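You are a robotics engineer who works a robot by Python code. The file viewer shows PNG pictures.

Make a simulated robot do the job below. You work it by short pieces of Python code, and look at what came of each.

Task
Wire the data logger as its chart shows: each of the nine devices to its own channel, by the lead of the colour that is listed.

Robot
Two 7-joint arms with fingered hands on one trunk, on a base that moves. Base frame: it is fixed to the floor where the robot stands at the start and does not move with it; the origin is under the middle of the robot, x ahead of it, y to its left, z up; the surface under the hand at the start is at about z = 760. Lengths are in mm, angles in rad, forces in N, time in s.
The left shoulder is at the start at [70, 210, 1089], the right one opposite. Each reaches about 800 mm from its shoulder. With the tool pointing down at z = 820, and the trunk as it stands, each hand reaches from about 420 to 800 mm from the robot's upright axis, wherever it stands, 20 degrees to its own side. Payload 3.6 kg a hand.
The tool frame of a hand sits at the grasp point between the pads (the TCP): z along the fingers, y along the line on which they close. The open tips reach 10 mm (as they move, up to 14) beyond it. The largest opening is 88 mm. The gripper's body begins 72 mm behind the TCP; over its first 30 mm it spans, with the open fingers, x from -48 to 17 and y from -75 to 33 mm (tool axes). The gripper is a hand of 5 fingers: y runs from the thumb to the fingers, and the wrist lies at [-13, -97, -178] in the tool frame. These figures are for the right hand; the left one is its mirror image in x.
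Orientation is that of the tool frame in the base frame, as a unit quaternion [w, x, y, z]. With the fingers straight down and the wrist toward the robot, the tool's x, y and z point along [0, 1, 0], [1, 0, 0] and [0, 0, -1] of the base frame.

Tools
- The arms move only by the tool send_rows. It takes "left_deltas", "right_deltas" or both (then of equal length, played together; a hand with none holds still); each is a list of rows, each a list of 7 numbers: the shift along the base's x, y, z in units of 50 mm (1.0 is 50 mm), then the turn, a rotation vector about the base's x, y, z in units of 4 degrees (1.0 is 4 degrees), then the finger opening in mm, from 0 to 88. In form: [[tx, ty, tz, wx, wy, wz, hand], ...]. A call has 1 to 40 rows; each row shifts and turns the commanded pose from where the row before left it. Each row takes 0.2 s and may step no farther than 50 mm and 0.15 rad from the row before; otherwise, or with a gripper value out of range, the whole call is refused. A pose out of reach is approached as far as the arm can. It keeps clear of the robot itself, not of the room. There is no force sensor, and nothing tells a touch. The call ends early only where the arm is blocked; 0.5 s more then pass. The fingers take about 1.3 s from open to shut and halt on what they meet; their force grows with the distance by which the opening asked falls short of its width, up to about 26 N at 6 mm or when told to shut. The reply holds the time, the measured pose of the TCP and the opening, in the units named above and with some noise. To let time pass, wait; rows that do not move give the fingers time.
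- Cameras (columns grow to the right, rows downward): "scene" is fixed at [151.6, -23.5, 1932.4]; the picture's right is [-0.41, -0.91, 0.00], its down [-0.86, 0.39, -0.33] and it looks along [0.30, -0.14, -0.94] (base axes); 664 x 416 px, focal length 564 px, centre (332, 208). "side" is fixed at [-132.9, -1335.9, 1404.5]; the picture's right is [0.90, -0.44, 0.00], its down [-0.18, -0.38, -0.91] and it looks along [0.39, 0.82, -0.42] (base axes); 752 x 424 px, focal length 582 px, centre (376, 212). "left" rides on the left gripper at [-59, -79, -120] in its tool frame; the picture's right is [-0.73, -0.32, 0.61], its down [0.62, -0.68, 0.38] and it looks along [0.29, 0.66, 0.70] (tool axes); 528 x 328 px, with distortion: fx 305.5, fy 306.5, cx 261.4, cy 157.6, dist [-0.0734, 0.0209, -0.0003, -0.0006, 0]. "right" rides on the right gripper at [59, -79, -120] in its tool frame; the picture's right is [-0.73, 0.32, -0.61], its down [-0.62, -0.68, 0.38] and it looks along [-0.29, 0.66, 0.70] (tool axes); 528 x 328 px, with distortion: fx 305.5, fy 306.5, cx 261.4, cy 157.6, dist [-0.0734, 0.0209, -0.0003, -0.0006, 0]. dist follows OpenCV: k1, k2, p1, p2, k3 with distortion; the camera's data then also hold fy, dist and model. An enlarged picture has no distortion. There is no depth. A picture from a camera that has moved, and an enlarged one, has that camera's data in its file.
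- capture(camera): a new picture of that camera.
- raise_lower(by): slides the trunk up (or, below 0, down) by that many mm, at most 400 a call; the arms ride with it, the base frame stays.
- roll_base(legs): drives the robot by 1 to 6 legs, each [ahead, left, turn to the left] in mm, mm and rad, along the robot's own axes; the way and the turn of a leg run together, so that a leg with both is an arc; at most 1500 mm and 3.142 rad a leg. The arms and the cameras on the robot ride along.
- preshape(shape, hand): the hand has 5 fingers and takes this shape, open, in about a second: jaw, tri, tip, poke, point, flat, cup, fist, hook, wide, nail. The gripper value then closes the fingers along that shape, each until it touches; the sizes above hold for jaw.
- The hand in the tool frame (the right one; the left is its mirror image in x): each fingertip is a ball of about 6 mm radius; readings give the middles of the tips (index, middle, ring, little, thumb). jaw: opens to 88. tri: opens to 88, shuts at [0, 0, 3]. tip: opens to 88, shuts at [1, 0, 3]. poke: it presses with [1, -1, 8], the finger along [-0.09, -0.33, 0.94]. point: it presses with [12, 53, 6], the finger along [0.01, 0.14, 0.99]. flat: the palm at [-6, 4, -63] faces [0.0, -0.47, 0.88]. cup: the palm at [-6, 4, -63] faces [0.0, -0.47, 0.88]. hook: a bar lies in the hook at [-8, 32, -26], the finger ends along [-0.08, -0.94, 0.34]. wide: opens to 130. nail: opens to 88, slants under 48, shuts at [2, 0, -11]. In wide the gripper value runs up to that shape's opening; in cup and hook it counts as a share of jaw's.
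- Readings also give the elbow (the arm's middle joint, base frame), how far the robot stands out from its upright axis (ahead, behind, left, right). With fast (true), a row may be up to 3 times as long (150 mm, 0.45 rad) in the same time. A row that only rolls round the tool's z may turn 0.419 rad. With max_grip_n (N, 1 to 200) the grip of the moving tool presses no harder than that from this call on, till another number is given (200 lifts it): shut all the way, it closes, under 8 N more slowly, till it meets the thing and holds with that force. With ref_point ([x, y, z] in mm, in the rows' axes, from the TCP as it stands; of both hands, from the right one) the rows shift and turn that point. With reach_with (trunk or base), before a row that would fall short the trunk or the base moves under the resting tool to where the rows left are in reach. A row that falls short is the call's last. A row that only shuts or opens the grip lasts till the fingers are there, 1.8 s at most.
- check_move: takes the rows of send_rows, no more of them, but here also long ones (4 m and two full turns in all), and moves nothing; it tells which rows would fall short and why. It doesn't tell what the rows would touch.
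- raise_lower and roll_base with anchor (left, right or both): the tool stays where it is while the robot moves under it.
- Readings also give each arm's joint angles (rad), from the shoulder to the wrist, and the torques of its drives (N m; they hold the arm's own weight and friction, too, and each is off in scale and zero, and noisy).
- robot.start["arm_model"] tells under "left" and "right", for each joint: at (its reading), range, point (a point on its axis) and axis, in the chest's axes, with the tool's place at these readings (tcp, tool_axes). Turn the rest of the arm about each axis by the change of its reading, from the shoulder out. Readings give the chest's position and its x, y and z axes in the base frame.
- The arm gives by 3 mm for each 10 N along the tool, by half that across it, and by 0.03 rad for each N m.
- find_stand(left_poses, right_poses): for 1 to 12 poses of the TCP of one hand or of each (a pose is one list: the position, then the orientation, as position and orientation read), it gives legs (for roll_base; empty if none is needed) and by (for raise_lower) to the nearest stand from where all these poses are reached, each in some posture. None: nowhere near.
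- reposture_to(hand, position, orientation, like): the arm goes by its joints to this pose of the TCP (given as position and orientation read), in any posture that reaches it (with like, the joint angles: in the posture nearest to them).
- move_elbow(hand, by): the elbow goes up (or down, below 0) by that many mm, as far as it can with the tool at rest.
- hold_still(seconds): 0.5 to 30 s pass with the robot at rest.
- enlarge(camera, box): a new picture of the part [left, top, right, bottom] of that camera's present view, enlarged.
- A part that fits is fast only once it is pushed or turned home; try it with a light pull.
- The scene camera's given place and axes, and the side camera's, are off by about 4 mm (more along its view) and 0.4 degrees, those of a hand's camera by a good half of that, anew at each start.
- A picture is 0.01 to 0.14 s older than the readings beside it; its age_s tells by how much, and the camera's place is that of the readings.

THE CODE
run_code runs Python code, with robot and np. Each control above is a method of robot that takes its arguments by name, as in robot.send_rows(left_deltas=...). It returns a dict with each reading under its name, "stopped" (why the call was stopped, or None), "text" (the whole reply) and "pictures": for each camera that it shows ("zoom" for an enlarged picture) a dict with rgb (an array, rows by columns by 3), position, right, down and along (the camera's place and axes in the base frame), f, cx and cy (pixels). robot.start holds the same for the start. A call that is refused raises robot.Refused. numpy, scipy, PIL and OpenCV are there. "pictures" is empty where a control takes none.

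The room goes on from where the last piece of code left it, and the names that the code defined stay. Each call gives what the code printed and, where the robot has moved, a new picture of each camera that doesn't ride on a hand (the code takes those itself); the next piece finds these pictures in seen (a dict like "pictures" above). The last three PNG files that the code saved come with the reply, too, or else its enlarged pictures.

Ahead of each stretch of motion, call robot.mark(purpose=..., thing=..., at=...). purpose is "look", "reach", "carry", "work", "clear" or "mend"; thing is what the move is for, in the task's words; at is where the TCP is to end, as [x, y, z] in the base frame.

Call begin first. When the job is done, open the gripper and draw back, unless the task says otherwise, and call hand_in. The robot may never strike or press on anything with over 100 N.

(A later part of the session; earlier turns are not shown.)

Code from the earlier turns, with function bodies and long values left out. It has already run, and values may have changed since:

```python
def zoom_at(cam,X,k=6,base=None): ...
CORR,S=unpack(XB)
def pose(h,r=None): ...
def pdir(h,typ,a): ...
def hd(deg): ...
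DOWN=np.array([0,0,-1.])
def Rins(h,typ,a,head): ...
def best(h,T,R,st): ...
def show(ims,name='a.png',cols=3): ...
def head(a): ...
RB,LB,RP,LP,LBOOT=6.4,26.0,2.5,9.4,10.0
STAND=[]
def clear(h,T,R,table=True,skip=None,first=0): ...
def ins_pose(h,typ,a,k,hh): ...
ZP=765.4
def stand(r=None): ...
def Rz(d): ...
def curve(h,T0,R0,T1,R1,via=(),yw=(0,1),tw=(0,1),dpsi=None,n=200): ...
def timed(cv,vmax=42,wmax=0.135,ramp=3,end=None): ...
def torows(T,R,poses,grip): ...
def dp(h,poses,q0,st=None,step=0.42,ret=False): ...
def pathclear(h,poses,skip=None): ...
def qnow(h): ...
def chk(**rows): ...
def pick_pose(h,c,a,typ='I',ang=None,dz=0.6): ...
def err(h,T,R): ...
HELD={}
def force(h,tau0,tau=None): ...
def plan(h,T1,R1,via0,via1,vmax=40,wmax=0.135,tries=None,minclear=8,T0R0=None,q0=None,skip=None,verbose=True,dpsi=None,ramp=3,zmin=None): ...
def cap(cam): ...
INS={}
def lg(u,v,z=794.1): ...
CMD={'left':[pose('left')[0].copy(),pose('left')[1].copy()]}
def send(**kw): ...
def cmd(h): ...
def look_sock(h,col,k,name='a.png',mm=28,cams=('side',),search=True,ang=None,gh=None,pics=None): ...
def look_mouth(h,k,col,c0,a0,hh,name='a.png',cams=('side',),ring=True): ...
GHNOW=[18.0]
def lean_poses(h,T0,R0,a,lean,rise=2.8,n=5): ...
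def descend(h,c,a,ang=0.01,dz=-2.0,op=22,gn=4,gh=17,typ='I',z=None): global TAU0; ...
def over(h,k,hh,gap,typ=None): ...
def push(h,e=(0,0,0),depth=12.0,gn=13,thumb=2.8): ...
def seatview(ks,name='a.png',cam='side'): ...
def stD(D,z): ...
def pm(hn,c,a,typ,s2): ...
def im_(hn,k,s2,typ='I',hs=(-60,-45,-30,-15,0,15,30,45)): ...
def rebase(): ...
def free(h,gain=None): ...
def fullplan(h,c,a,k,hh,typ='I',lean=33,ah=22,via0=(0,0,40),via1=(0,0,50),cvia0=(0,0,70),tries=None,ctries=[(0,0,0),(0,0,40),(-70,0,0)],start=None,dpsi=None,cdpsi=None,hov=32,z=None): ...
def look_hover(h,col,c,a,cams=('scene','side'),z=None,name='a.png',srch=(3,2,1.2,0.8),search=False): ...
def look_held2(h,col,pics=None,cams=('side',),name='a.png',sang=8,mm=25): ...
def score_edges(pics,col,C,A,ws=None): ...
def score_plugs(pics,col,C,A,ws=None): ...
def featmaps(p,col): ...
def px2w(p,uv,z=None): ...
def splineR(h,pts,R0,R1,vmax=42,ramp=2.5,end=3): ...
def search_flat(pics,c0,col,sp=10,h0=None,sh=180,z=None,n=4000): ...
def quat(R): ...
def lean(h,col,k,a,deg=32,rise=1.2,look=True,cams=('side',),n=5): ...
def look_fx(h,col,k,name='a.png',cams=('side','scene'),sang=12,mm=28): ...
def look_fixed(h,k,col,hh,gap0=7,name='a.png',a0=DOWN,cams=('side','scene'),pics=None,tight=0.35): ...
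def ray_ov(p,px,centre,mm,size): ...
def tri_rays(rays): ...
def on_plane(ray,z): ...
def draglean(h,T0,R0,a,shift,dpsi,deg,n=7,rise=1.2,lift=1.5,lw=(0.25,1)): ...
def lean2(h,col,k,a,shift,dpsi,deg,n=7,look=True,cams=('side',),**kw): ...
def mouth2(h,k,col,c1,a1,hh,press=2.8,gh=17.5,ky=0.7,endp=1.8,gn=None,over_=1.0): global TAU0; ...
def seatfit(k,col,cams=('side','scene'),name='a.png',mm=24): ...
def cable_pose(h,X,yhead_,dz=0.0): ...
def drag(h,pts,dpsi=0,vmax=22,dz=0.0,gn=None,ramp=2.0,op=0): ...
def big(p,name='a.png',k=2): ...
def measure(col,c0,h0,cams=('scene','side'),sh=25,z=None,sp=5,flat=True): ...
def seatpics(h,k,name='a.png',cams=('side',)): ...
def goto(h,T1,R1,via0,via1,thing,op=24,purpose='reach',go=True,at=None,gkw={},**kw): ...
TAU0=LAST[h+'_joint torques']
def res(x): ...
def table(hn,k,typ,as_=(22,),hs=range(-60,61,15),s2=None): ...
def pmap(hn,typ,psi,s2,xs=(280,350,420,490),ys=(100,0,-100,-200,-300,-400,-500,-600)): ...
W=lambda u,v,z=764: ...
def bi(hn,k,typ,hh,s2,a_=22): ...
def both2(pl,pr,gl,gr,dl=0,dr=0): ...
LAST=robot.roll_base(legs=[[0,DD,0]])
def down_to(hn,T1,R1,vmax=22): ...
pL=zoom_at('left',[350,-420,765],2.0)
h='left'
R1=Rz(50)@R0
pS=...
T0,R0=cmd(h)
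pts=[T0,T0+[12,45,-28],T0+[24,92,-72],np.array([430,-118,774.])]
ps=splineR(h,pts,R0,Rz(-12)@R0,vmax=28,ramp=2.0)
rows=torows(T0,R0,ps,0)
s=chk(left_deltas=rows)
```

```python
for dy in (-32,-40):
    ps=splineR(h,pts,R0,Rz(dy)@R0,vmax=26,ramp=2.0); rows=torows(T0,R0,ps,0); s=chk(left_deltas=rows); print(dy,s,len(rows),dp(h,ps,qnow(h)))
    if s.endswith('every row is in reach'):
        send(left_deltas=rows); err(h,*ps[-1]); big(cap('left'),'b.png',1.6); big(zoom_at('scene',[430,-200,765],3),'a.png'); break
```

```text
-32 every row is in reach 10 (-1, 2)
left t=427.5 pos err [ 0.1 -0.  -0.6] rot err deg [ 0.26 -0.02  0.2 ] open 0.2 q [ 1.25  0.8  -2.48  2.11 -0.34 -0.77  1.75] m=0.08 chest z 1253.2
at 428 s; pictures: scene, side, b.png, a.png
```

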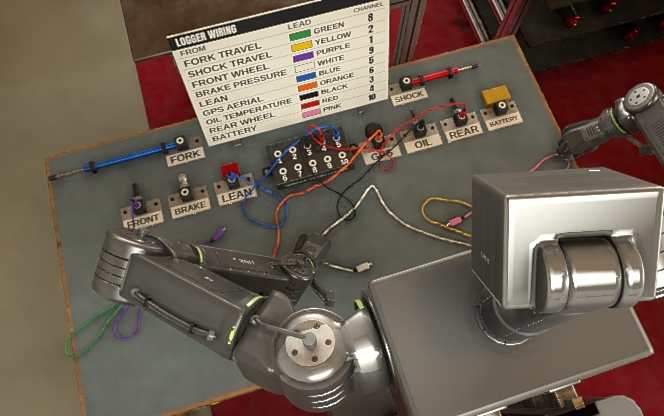

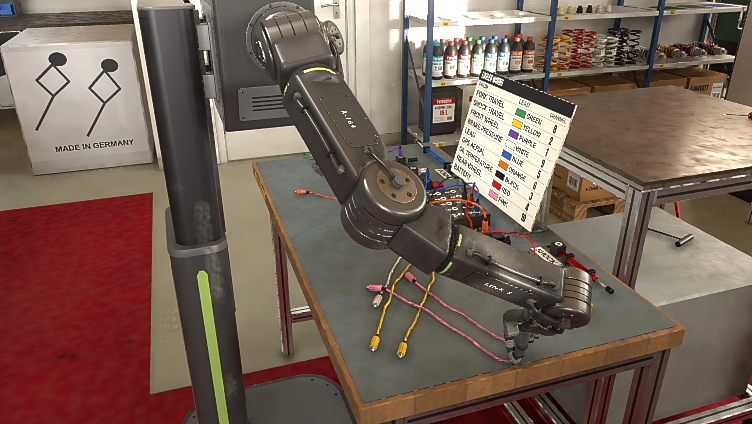

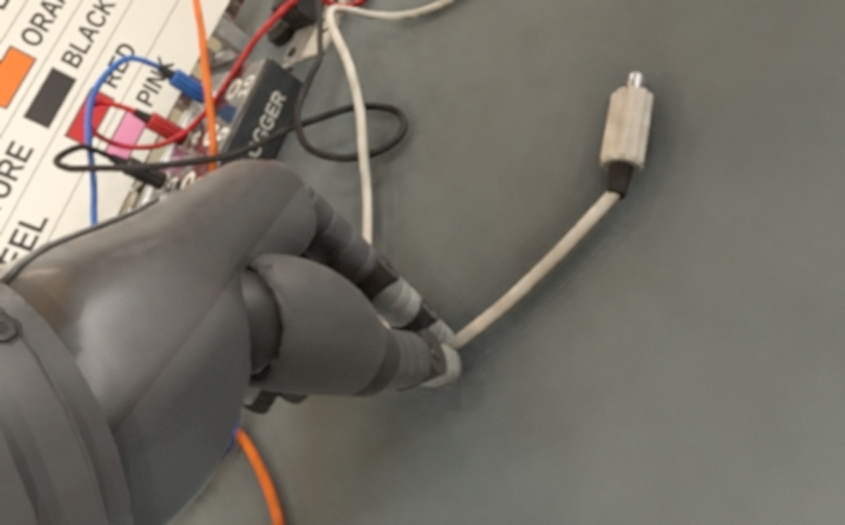

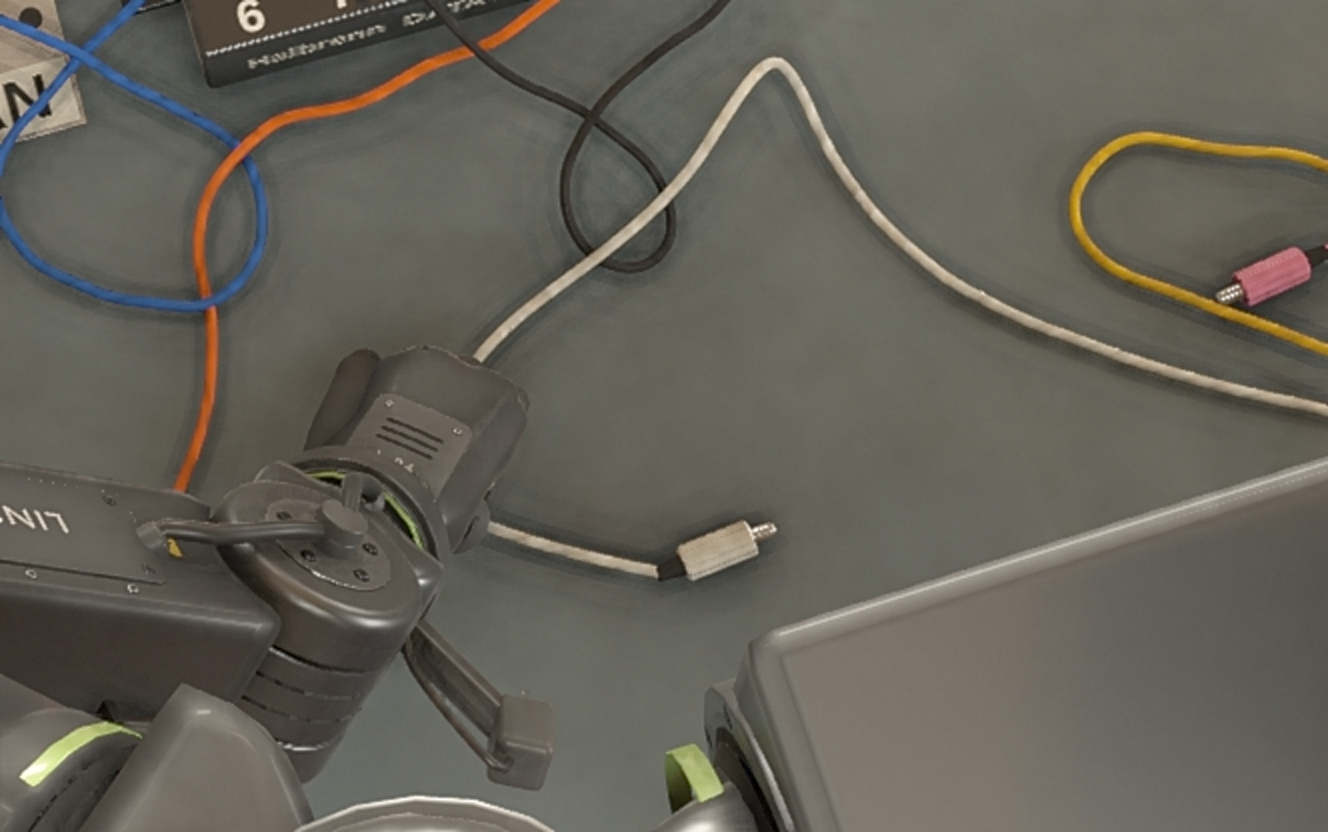

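```python
pS=zoom_at('side',[290,-550,762],6); big(pS,'b.png',1.6); sd=cap('side')
g1=px2w(sd,(374.5,343)); g2=px2w(sd,(402,351)); print(g1,g2)
cy1,ay1,i1=measure('yellow',g1,-115,cams=('side',),sh=20); cy2,ay2,i2=measure('yellow',g2,-122,cams=('side',),sh=20)
cpn,apn,i3=measure('purple',px2w(cap('scene'),(218,235)),-70,cams=('scene',)); show(i1+i2+i3)
st=stand()
for a_ in (22,27,32): print(a_,[(hh,round(best('right',*ins_pose('right','I',a_,'shock',hh),st),2),clear('right',*ins_pose('right','I',a_,'shock',hh))[:2]) for hh in (-24,-20,-16,-12,-8)])
print(pm('right',cy1,ay1,'I',st),pm('right',cy1,ay1,'L',st),qnow('right'))
```

```text
[ 227.06 -588.05  766.49] [ 259.76 -628.6   766.49]
yellow [ 227.12 -587.86  766.49] -126.8 [38]
yellow [ 261.63 -625.28  766.49] -128.9 [41]
purple [570.09  59.75 766.48] -68.8 [51]
22 [(-24, np.float64(0.96), (3.2, 'chart')), (-20, np.float64(0.97), (5.9, 'chart')), (-16, np.float64(0.98), (8.0, 'chart')), (-12, np.float64(0.97), (2.1, 'dev')), (-8, np.float64(0.92), (-2.9, 'dev'))]
27 [(-24, np.float64(0.98), (3.6, 'chart')), (-20, np.float64(0.99), (6.2, 'chart')), (-16, np.float64(0.99), (8.1, 'chart')), (-12, np.float64(0.99), (9.5, 'dev')), (-8, np.float64(0.95), (1.2, 'plug rear'))]
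32 [(-24, np.float64(0.99), (4.0, 'chart')), (-20, np.float64(1.0), (6.5, 'chart')), (-16, np.float64(1.0), (8.3, 'chart')), (-12, np.float64(1.0), (9.6, 'dev')), (-8, np.float64(0.96), (2.0, 'plug rear'))]
0.21939943294010966 0.24687536804350274 [ 0.17  0.99 -0.39  1.    1.8  -1.34 -2.  ]
at 428 s; pictures: b.png, a.png
```

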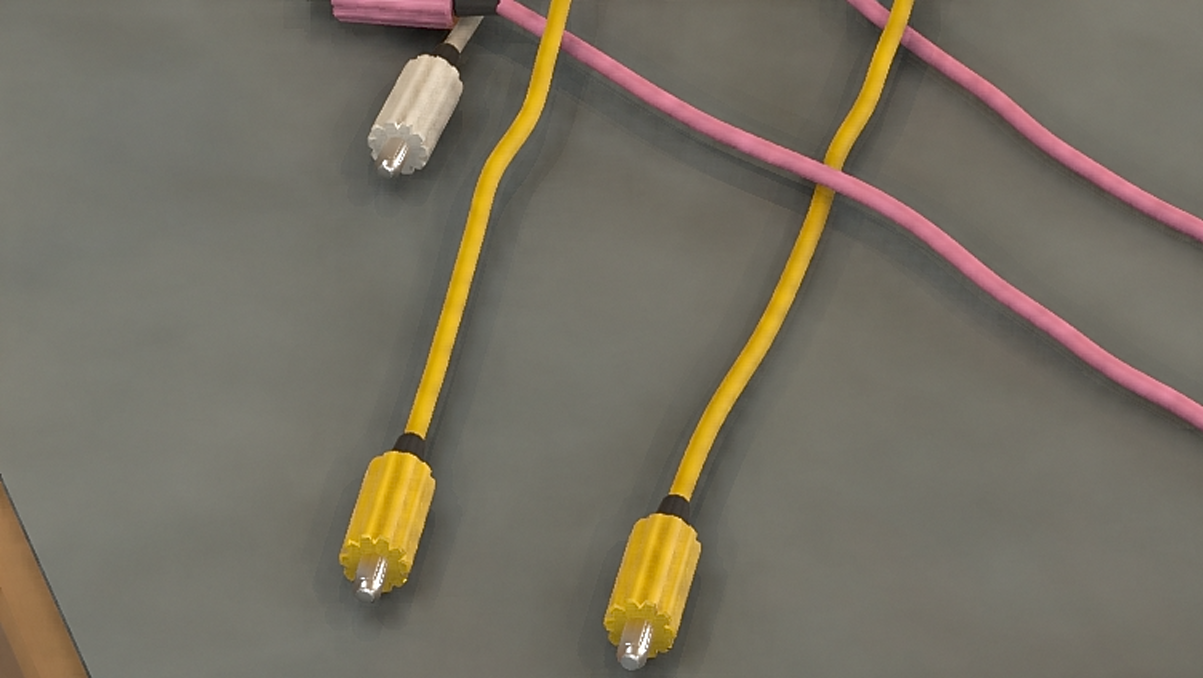

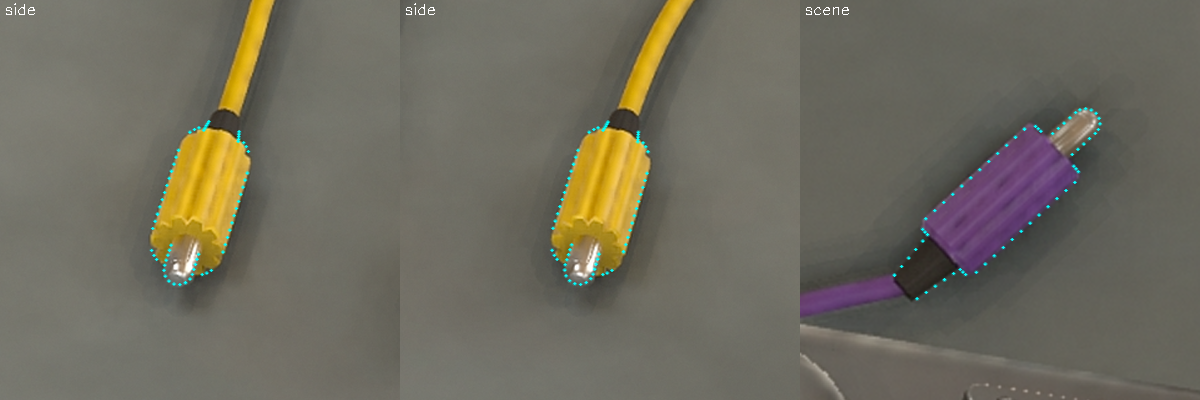

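```python
h='right'; T0,R0=cmd(h); start=(T0+[0,0,2],R0)
r=fullplan(h,cy1,ay1,'shock',-15,'I',lean=31,ah=27,via0=(0,0,90),via1=(20,-20,50),cvia0=(20,0,120),start=start,ctries=[(0,0,0),(0,0,60),(0,-60,60),(0,60,60)])
Tg,Rg=pick_pose(h,cy1,ay1,'I',0.01); lp=lean_poses(h,Tg,Rg,ay1,31,rise=1,n=5); Tv,Rv=ins_pose(h,'I',27,'shock',-15); Tv=Tv+[0,0,16]
p2=timed(curve(h,*lp[-1],Tv,Rv,via=[lp[-1][0]+[30,0,130],Tv+[-40,0,130],Tv+[-5,0,60]],yw=(0.05,0.8),tw=(0,0.8)),vmax=42,wmax=0.145,ramp=2.5); print(len(p2),pathclear(h,p2[2:]))
print(np.array([p[0] for p in p2]).round(0)[::2]); 
al=r[1::2]+[r[-1],(Tg,Rg),lp[1],lp[3],lp[-1]]+p2+[(Tv-[0,0,16],Rv)]; print(len(al),chk(right_deltas=torows(T0,R0,al[:40],10)))
rr=dp(h,r+[(Tg+[0,0,15],Rg),(Tg,Rg)]+lp+p2,qnow(h),ret=True); print(rr[0], rr[1][::3,:7].round(2) if rr[0]!=-1 else rr)
```

```text
right rows 13 dp (0.25, 2.72) clear (30.5, 'table', 7, 0) (0, 0, 0) (0.15, 1)
pick q [   0.32    1.38   -1.34    1.92    1.6    -1.07   -2.25  156.99 -739.41 1170.89    0.35] lean q [   1.1     1.02   -2.24    1.82    1.62   -1.21   -1.67  279.89 -707.11 1153.34    0.2 ]
right rows 18 dp (0.19, 2.3) clear (9.2, 'chart', 4, 15) (0, 0, 0) (0, 1)
end clear (8.5, 'chart', 4) 21 every row is in reach
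19 (8.5, 'chart', 4, 16)
[[ 234. -584.  782.]
 [ 282. -574.  831.]
 [ 355. -558.  865.]
 [ 424. -542.  885.]
 [ 488. -528.  896.]
 [ 547. -514.  901.]
 [ 604. -502.  901.]
 [ 660. -490.  894.]
 [ 724. -477.  859.]
 [ 736. -476.  822.]]
31 every row is in reach
(0.18, 7.53) [[ 0.21  1.09 -0.57  1.07  1.95 -1.26 -1.99]
 [-0.14  1.39 -0.42  1.51  2.11 -1.14 -1.95]
 [-0.51  1.5  -0.19  1.77  2.03 -1.15 -2.13]
 [-0.29  1.52 -0.54  1.97  1.8  -1.15 -2.23]
 [-0.06  1.44 -0.88  2.03  1.59 -1.15 -2.22]
 [ 0.56  1.35 -1.59  1.93  1.57 -1.09 -2.14]
 [ 1.1   1.08 -2.22  1.86  1.6  -1.17 -1.73]
 [ 1.31  1.04 -2.36  1.91  1.7  -1.21 -1.68]
 [ 1.58  1.12 -2.33  1.89  2.01 -1.17 -1.89]
 [ 1.51  1.17 -2.09  1.78  2.2  -0.99 -2.01]
 [ 1.48  1.15 -2.07  1.74  2.4  -0.58 -2.16]
 [ 1.17  1.06 -1.77  1.7   2.28 -0.13 -2.14]
 [ 1.08  0.73 -1.81  1.35  1.97  0.31 -1.86]]
at 428 s; pictures: scene, side
```

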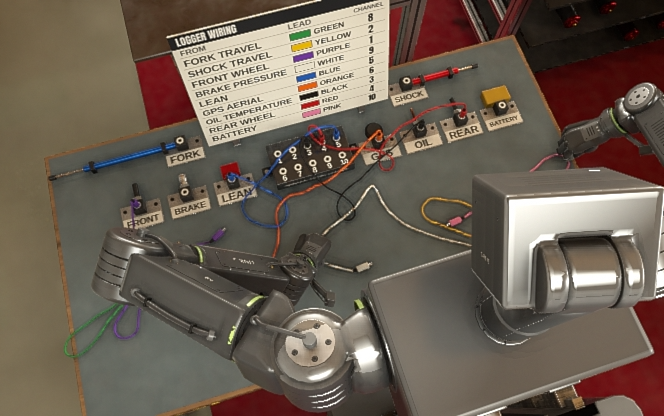

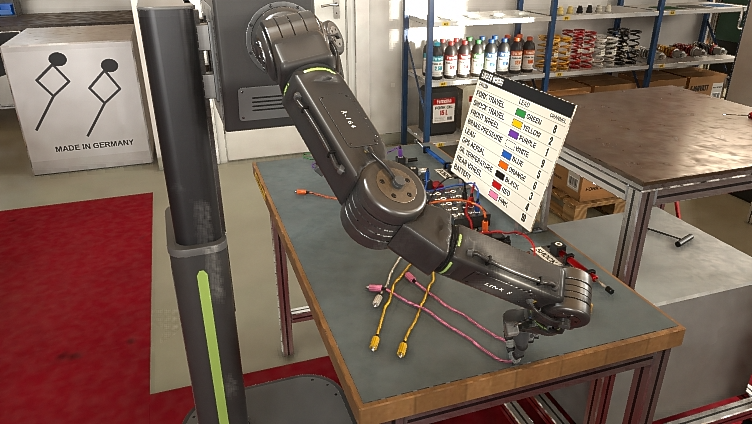

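```python
TgL,RgL=pick_pose('left',cpn,apn,'I',0.01); TL0,RL0=cmd('left')
pl=[(TL0,RL0),(TL0+[0,0,2],RL0)]+plan('left',TgL+[0,0,40],RgL,np.array([0,0,80.]),np.array([-10,-10,50.]),T0R0=(TL0+[0,0,2],RL0),wmax=0.145,minclear=0)
pr=[(T0+[0,0,2],R0)]+r
kw=both2(pl,pr,22,22); s=chk(**kw); print(s,len(pl),len(pr))
if s.endswith('every row is in reach'):
    robot.mark(purpose='reach',thing='yellow plug (for SHOCK TRAVEL)',at=Tg.round(0).tolist()); send(**kw,max_grip_n=9); err('left',*pl[-1]); err('right',*pr[-1]); free('left'); free('right')
    ch,ah,cw,aw=look_hover('right','yellow',cy1,ay1,cams=('side',),search=True)
```

```text
left rows 12 dp (0.25, 1.56) clear (35.0, 'table', 7, 0) (0, 0, -60) (0, 1)
every row is in reach 14 14
left t=431.3 pos err [ 2.38 -0.71 -0.48] rot err deg [ 0.33  0.06 -0.01] open 22.6 q [ 1.09  1.16 -1.95  1.94  0.21 -1.04  1.96] m=0.38 chest z 1255.6
right t=431.3 pos err [ 1.45  0.54 -0.69] rot err deg [-0.04 -0.16 -0.11] open 22.1 q [-0.33  1.37 -0.58  2.01  1.53 -1.22 -2.23] m=0.20 chest z 1255.6
reading - commanded [ 2.38 -0.71 -0.48] [ 0.33  0.06 -0.01]
reading - commanded [ 1.45  0.54 -0.69] [-0.04 -0.16 -0.11]
hand [ 225.92 -588.3   766.49] -127.9 [26] moved [-1.22 -0.53 -0.  ]
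fixed [ 227.31 -587.61  766.51] -126.3 [34]
at 431 s; pictures: scene, side, a.png
```

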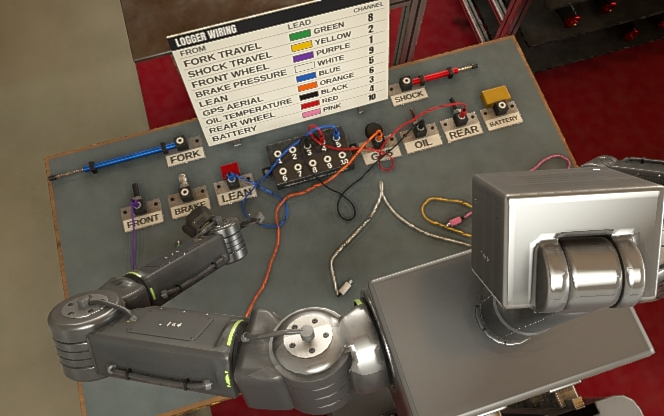

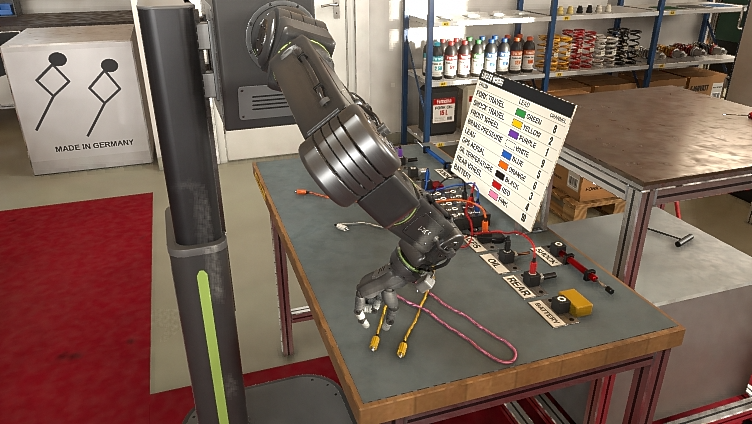

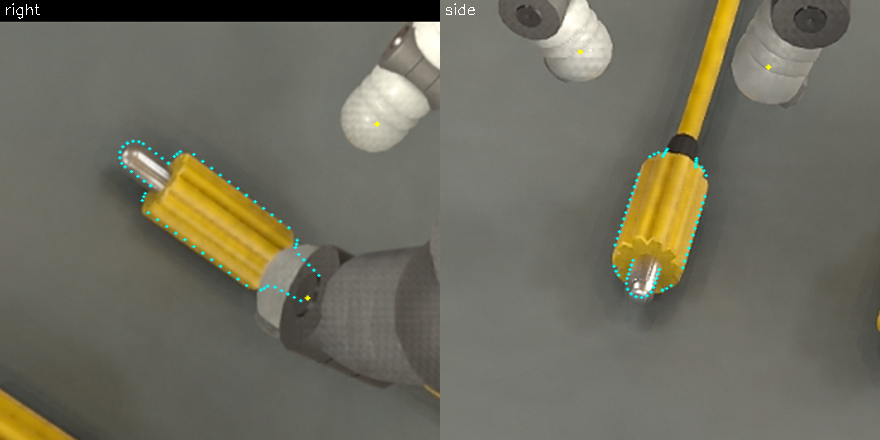

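```python
def carry3(h,col,k,hh,vias,ap=None,gap=7,yw=(0.05,0.8),tw=(0,0.8),vmax=42,gn=4,dpsi=None,go=True,minclear=3,dang=-6):
    # ap: pitch of the hand at the socket; the plug is expected to turn by dang in the pinch on the way
    ct,at=HELD[h]; s=np.sign(at[0]); typ='I' if s==np.sign(pdir(h,'I',10)[0][0]) else 'L'; ang=np.degrees(np.arctan2(at[2],abs(at[0])))+dang; f=np.array(LAST[h+'_fingertips']); m=(f[0]+f[4])/2; gh=LB/2+(ct-m)@at
    ap=max(21,ang) if ap is None else ap; Rv=Rins(h,typ,ap,hh); p,_=pdir(h,typ,ang); Tv=S[k]+[0,0,gap]-Rv@(m+p*(gh+LP)); T0,R0=cmd(h)
    ps=timed(curve(h,T0,R0,Tv,Rv,via=vias(T0,Tv),yw=yw,tw=tw,dpsi=dpsi),vmax=vmax,wmax=0.145,ramp=2.5); pc=pathclear(h,ps[2:]); rows=torows(T0,R0,ps,0); s=chk(**{h+'_deltas':rows+[[0,0,-0.4,0,0,0,0]]}); print(len(rows),pc,s)
    if go and s.endswith('every row is in reach') and pc[0]>minclear:
        robot.mark(purpose='carry',thing='%s plug to %s'%(col,('channel '+k) if k.isdigit() else k.upper()),at=(Tv-[0,0,gap+LP]).round(0).tolist())
        send(**{h+'_deltas':rows},max_grip_n=gn); err(h,Tv,Rv); free(h); return True
    return False
h='right'; c=np.array([226.4,-588.1,ZP]); a=hd(-127.3)
descend(h,c,a,op=21,gh=18,typ='I',dz=-1.5)
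r=lean(h,'yellow','shock',a,31)
if abs(r[2])<2.2 and carry3(h,'yellow','shock',-15,lambda T0,Tv:[T0+[30,0,130],Tv+[-40,0,130],Tv+[-5,0,60]],ap=27):
    c1,a1=look_sock(h,'yellow','shock',mm=30,search=True,cams=('side',))
```

```text
right t=433.3 pos err [0.43 0.81 2.91] rot err deg [0.16 0.2  0.02] open 7.6 q [-0.29  1.25 -0.61  1.9   1.47 -1.25 -2.26] m=0.16 chest z 1256.1
F [ 2.41 -0.47 -9.48] [0.2, 12.7, 3.2] [0.0, -11.0, 3.4]
right t=434.9 pos err [1.51 1.57 1.06] rot err deg [ 0.32 -0.01  0.33] open 2.6 q [ 0.72  1.1  -1.74  1.81  1.47 -1.41 -1.67] m=0.00 chest z 1252.7
F [ 1.92 -0.11 -0.95] [1.1, 9.2, 4.0] [0.3, -12.4, 2.7]
in hand: outward -1.4, pinch above front 18.4, angle 24.4, tips apart 21.7, reading error [ 0.09 -0.04  0.17]
[24.4 -6.3 18.3 -0.5  1.3] [30] pitch 6.3
19 (7.2, 'chart', 4, 16) every row is in reach
right t=439.2 pos err [ 0.79 -1.73  0.66] rot err deg [ 0.08 -0.13  0.1 ] open 1.3 q [ 0.98  0.62 -1.74  1.14  1.6   0.3  -1.54] m=0.83 chest z 1255.5
reading - commanded [ 0.79 -1.73  0.66] [ 0.08 -0.13  0.1 ]
in hand: outward 0.3, pinch above front 17.9, angle 6.1, tips apart 21.6, reading error [-0.46  2.02  0.08]
search [ 8.8 -0.5 17.9  1.5  0.5] ring (array([-0.9,  1.9]), 1.0) [31, 28] tip - socket [-5.01  0.71  9.1 ] tilt 20.9 [-0.35  0.06 -0.93] skew -2.1
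at 439 s; pictures: scene, side, a.png
```

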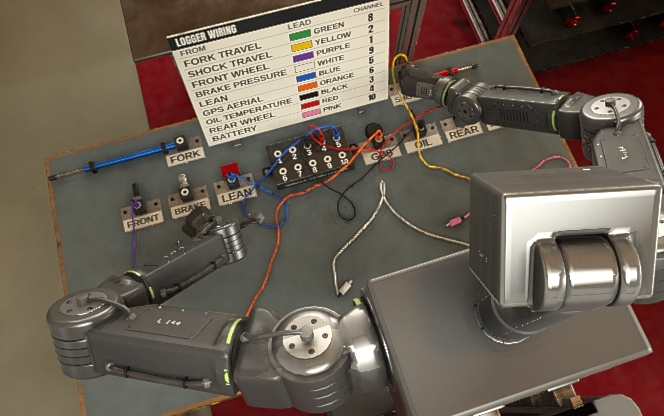

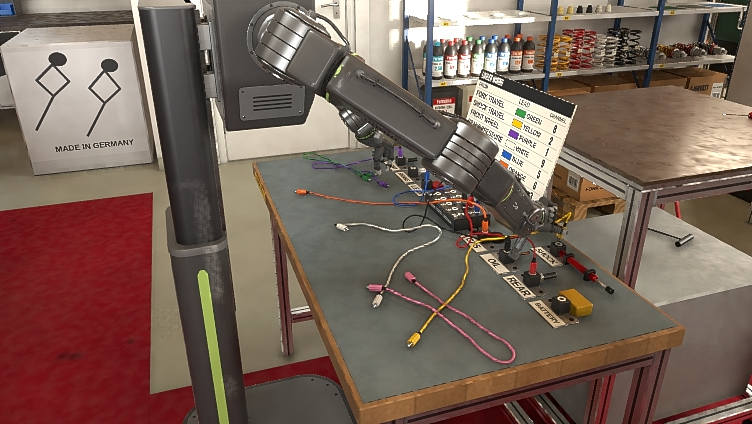

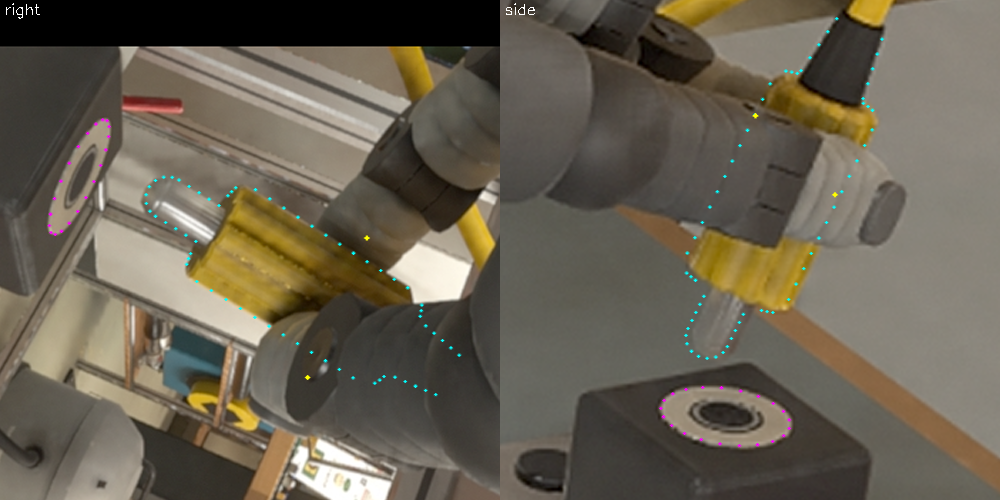

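```python
mouth2(h,'shock','yellow',c1,a1,-15,press=3.2,gh=17.9,ky=1.0,over_=1.08)
GHNOW[0]=17.5; c2,a2=look_mouth(h,'shock','yellow',S['shock']+[0,0,13+6],DOWN,-15,ring=True)
```

```text
moved [ -5.27   1.02 -12.31] F [-6.25 -1.79 -0.41] [1.1, 9.2, 4.0] [0.1, -11.2, 3.0]
(array([-0.92,  0.04]), 0.79) [39, 37] gap 6.9 tip off (d,left) 0.1 0.3 lean (d,left) deg [2.6 5.4]
in hand: outward 0.1, pinch above front 17.6, angle 24.3, tips apart 20.4, reading error [3.38 1.35 0.66]
at 441 s; pictures: scene, side, a.png
```

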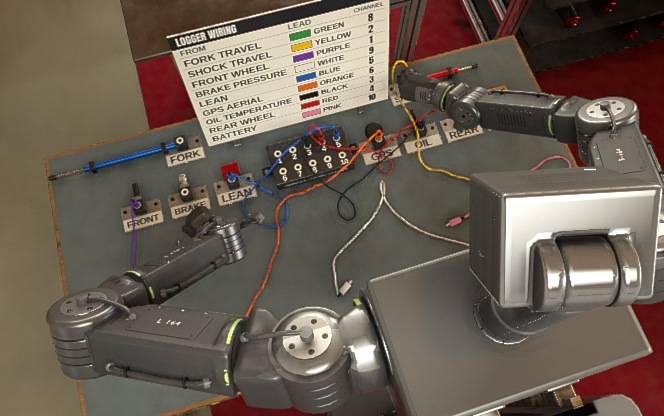

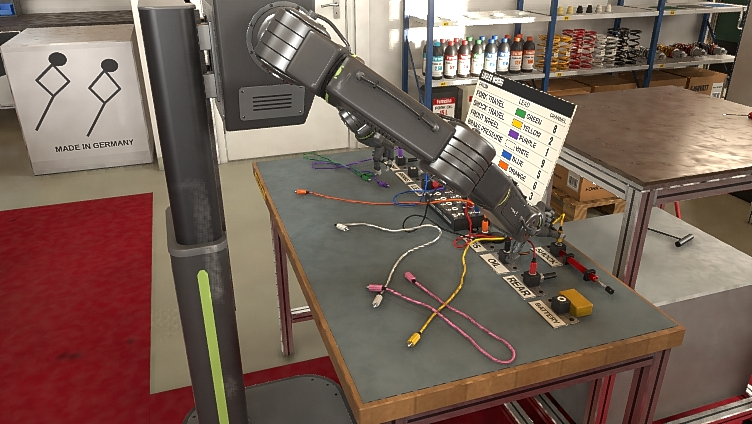

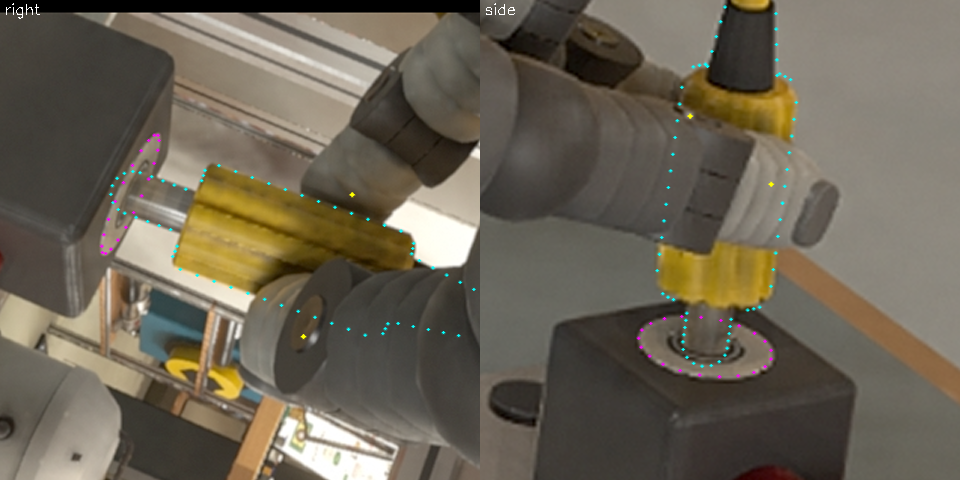

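```python
def leanof(a2,hh): d=hd(hh); y=np.cross([0,0,1],d); return np.degrees([-a2@d,-a2@y])
def true_up(h,a2,hh,dz=1.3,k=0.43):
    d=hd(hh); y=np.cross([0,0,1],d); ln=leanof(a2,hh); e=-(d*ln[0]+y*ln[1])*k; T0,R0=cmd(h)
    send(**{h+'_deltas':torows(T0,R0,[(T0+e*0.8+[0,0,-dz*0.3],R0),(T0+e+[0,0,-dz],R0)],0)})
def press(h,a2,hh,gap,thumb=1.0,gn=12,k=0.3,extra=5.5):
    d=hd(hh); y=np.cross([0,0,1],d); ln=leanof(a2,hh); e=-(d*ln[0]+y*ln[1])*k; T0,R0=cmd(h); th=-R0[:,1]*[1,1,0]*thumb; D=gap+extra
    ds=[e+th*0.5+[0,0,-1.6],e+th+[0,0,-D*0.62],e+th+[0,0,-D]]
    send(**{h+'_deltas':torows(T0,R0,[(T0+x,R0) for x in ds],0)},max_grip_n=gn); print('F',force(h,TAU0),LAST[h+'_fingertips'][0],LAST[h+'_fingertips'][4],'reading - commanded',pose(h)[0]-CMD[h][0])
true_up(h,a2,-15)
c2,a2=look_mouth(h,'shock','yellow',S['shock']+[0,0,13+6],DOWN,-15,ring=True,name='b.png')
if np.abs(leanof(a2,-15)).max()<3.6 and INS['gap']<7.6:
    press(h,a2,-15,INS['gap']); seatpics(h,'shock')
```

```text
(array([ 0.16, -1.  ]), 0.78) [37, 35] gap 6.8 tip off (d,left) 0.1 0.2 lean (d,left) deg [-0.3  1.1]
in hand: outward -0.1, pinch above front 16.6, angle 27.2, tips apart 20.4, reading error [ 2.44 -0.31  0.15]
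F [ -2.91  -1.79 -14.73] [0.0, 9.9, 5.5] [-3.3, -8.8, 2.3] reading - commanded [-0.78  2.98  6.69]
at 443 s; pictures: scene, side, b.png, a.png
```

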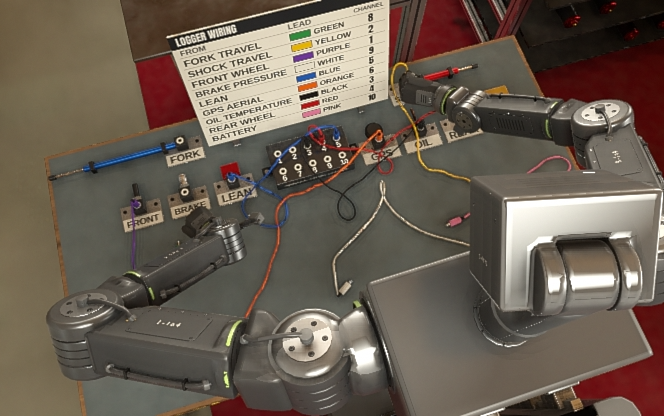

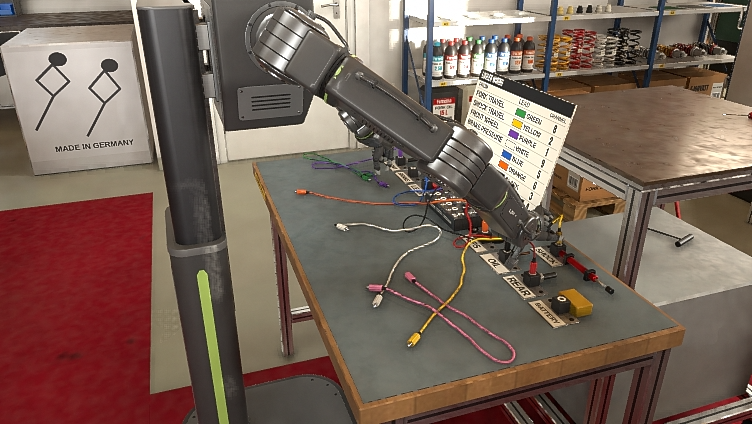

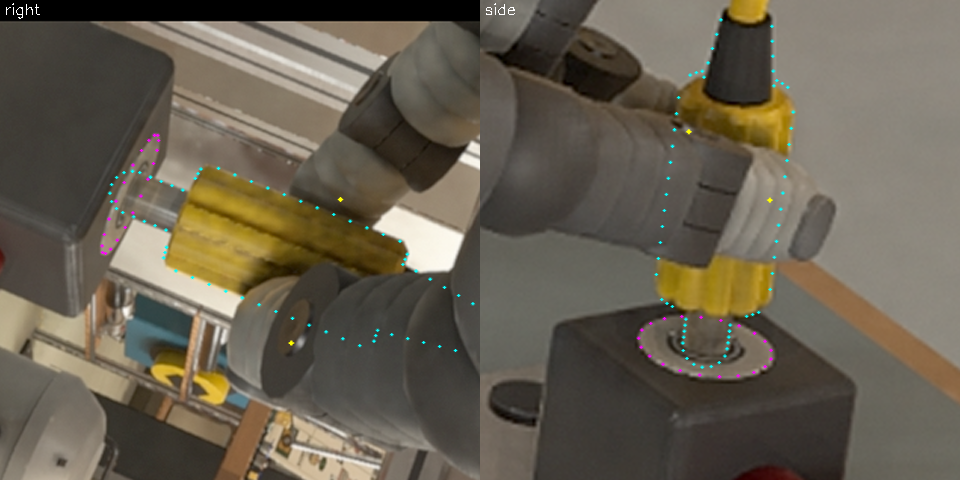

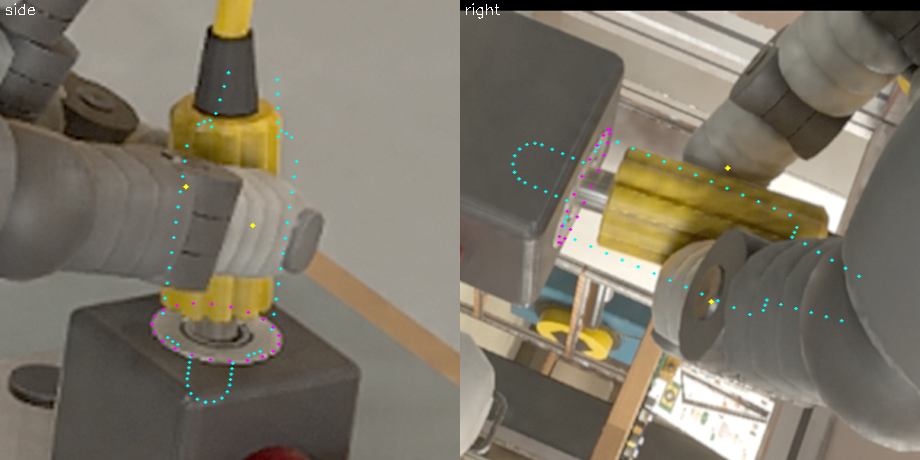

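```python
d=hd(-15); y=np.cross([0,0,1],d); T0,R0=cmd(h)
ds=[-y*1.6+[0,0,2.5],-y*2.6+[0,0,2.2],-y*3.1+[0,0,-1.0],-y*3.3+[0,0,-3.5]]
send(right_deltas=torows(T0,R0,[(T0+x,R0) for x in ds],0)); print('F',force(h,TAU0),LAST[h+'_fingertips'][0],LAST[h+'_fingertips'][4],'reading - commanded',pose(h)[0]-CMD[h][0]); seatpics(h,'shock')
```

```text
F [ -7.01  -5.93 -14.78] [0.0, 9.9, 5.5] [0.7, -8.3, 2.0] reading - commanded [0.47 3.27 7.09]
at 444 s; pictures: scene, side, a.png
```

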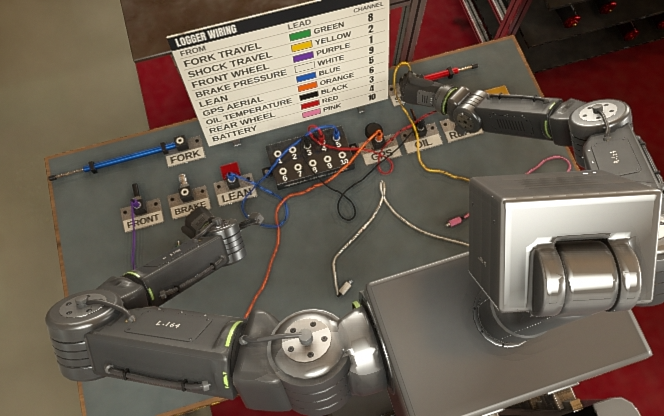

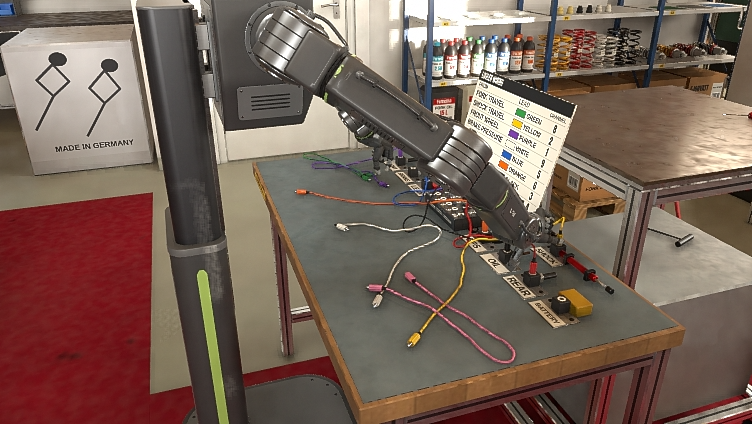

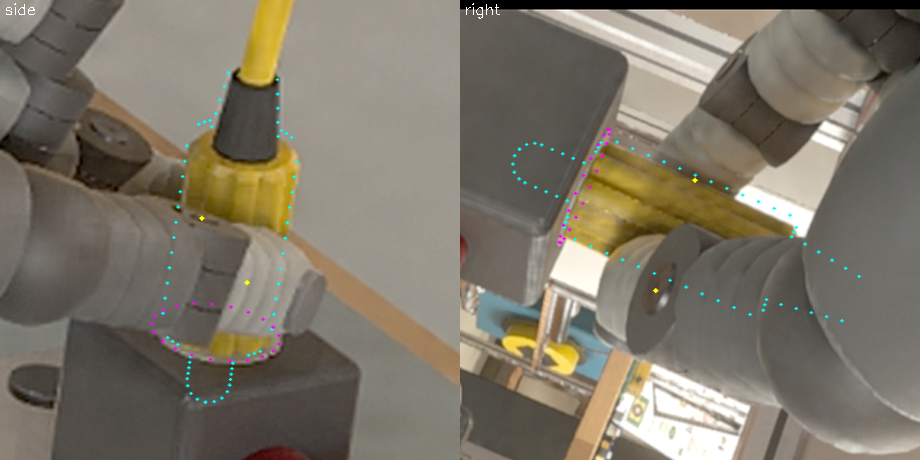

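```python
STAND.append('shock'); T0,R0=cmd(h); e=pose(h)[0]-T0; Ta=T0+e*[1,1,1]+[0,0,0.5]
P=[Ta,Ta,Ta-d*8+[0,0,3],Ta-d*19+[0,0,12],Ta-d*30+[0,0,32],Ta-d*42+[0,0,58]]
print([clear(h,p,R0,skip='shock') for p in P])
robot.mark(purpose='clear',thing='yellow plug in SHOCK',at=P[-1].round(0).tolist())
send(right_deltas=torows(T0,R0,[(p,R0) for p in P],20),max_grip_n=9); HELD.pop(h,None); free(h)
seatview(['shock','oil','rear','gps']); pS=zoom_at('side',[350,-520,762],4.5); big(pS,'b.png',1.8)
```

```text
[(6.6, 'dev', 0), (6.6, 'dev', 0), (9.6, 'dev', 0), (10.6, 'chart', 4), (19.3, 'chart', 3), (30.5, 'chart', 2)]
reading - commanded [ 0.37 -0.97  1.5 ] [-0.02  0.08  0.01]
at 446 s; pictures: scene, side, a.png, b.png
```

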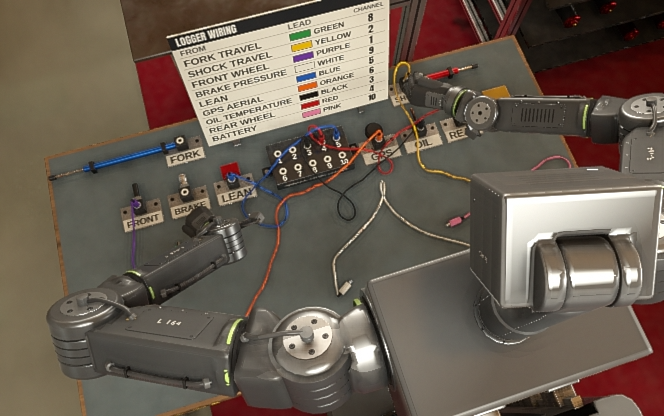

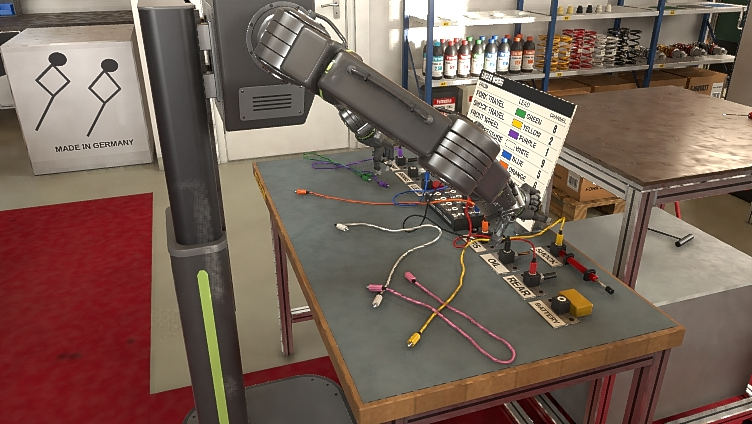

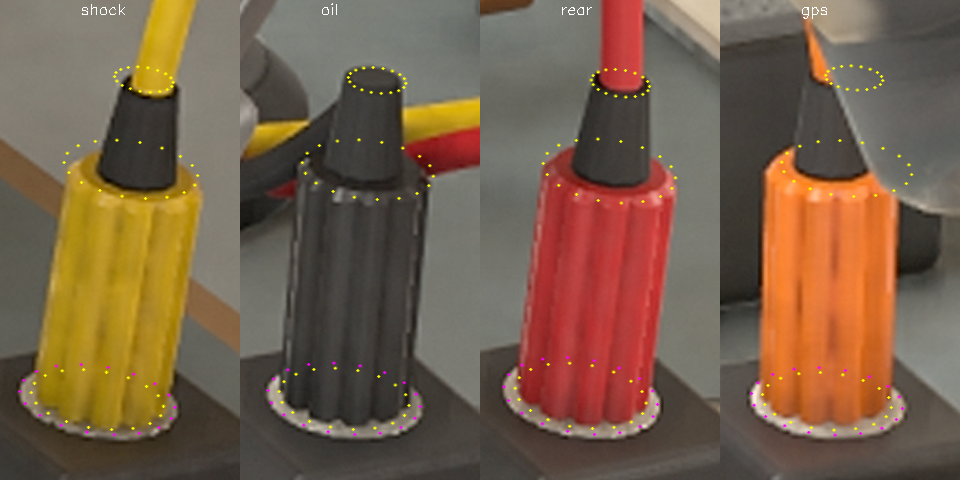

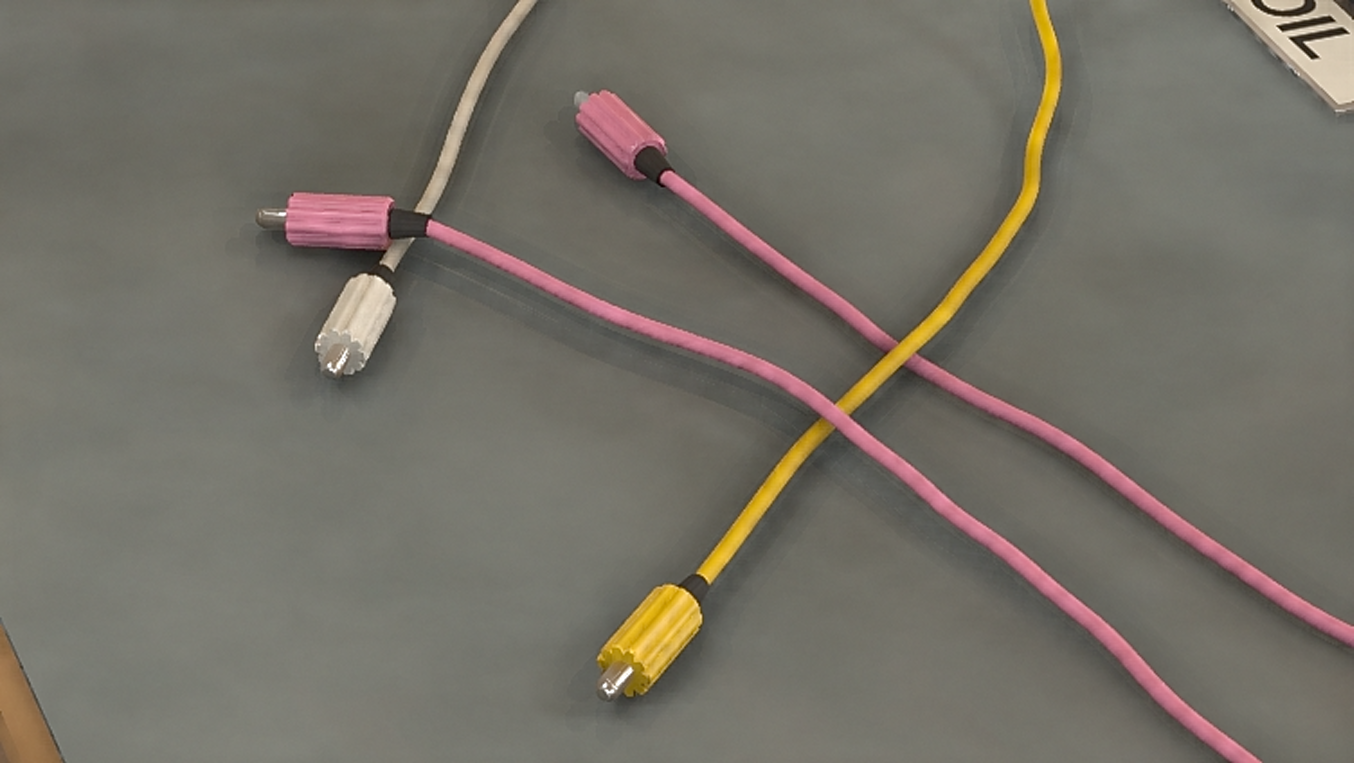

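```python
W=lambda u,v: px2w(pS,(u/1.8,v/1.8))
ck1,ak1,i1=measure('pink',W(340,220),155,cams=('side',),sh=25,sp=3); cw2,aw2,i2=measure('white',W(355,322),-132,cams=('side',),sh=20,sp=3); cy2,ay2,i3=measure('yellow',W(650,638),-145,cams=('side',),sh=20,sp=3); ck2,ak2,i4=measure('pink',W(620,135),105,cams=('side',),sh=25,sp=3)
show(i1+i2+i3+i4,cols=4)
def segd(P,A,B): t=np.clip((P-A)@(B-A)/((B-A)@(B-A)),0,1); return np.linalg.norm(P-A-t*(B-A))
for gh in (18,16):
    G=ck1+ak1*(13-gh); n=np.cross([0,0,1],ak1)
    for s_ in (-1,1): P=G+n*s_*15.5; print(gh,s_,P.round(0),'to white body %.1f boot %.1f'%(segd(P,cw2-aw2*13,cw2+aw2*13)-12.6,segd(P,cw2-aw2*23,cw2-aw2*13)-9.5))
st=stand(); table('right','batt','I',hs=range(-60,31,15))
```

```text
pink [ 306.82 -428.82  766.49] 146.9 [44]
white [ 290.16 -471.12  766.49] -132.1 [38]
yellow [ 293.36 -609.78  766.49] -147.1 [36]
pink [ 389.55 -423.56  766.49] 89.6 [60]
18 -1 [ 319. -419.  767.] to white body 35.0 boot 28.7
18 1 [ 303. -445.  767.] to white body 4.8 boot 0.6
16 -1 [ 318. -417.  767.] to white body 35.3 boot 29.1
16 1 [ 301. -443.  767.] to white body 5.6 boot 2.2
right batt I 22 [(-60, 0.9, 10), (-45, 0.98, 10), (-30, 1.07, 10), (-15, 0.95, 10), (0, 0.6, 10), (15, 0.19, 10), (30, -1.0, 10)]
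at 446 s; pictures: a.png
```

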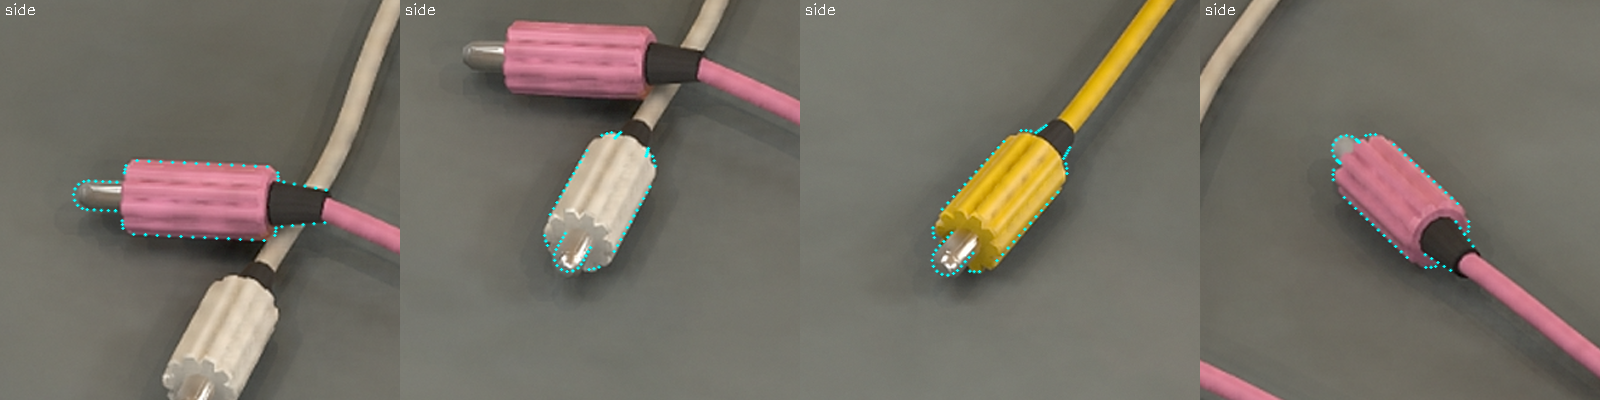

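```python
h='right'
r=fullplan(h,ck1,ak1,'batt',-35,'I',lean=30,ah=24,via0=(-90,10,40),via1=(20,0,70),cvia0=(10,0,90),ctries=[(0,0,0),(0,0,60)])
Tg,Rg=pick_pose(h,ck1,ak1,'I',0.01); print(pathclear(h,r))
rows=torows(*cmd(h),r,19); s=chk(right_deltas=rows); print(s)
if s.endswith('every row is in reach'):
    robot.mark(purpose='reach',thing='pink plug (for BATTERY)',at=Tg.round(0).tolist()); send(right_deltas=rows); err(h,*r[-1]); free(h)
    ch,ah,cw,aw=look_hover(h,'pink',ck1,ak1,cams=('side',),search=True)
```

```text
right rows 15 dp (0.0, 12.76) clear (41.4, 'table', 7, 12) (0, -90, 0) (0, 0.7)
lean fails (-1, 19) 15
(32.9, 'table', 7, 14)
every row is in reach
right t=449.4 pos err [0.61 2.48 0.91] rot err deg [-0.37 -0.02  0.08] open 19.0 q [ 1.2   1.17 -2.47  2.28  2.77  0.45 -1.98] m=0.09 chest z 1253.8
reading - commanded [0.61 2.48 0.91] [-0.37 -0.02  0.08]
hand [ 306.06 -430.28  766.49] 139.2 [35] moved [ 0.67 -1.34  0.  ]
fixed [ 306.73 -428.92  766.53] 146.4 [40]
at 449 s; pictures: scene, side, a.png
```

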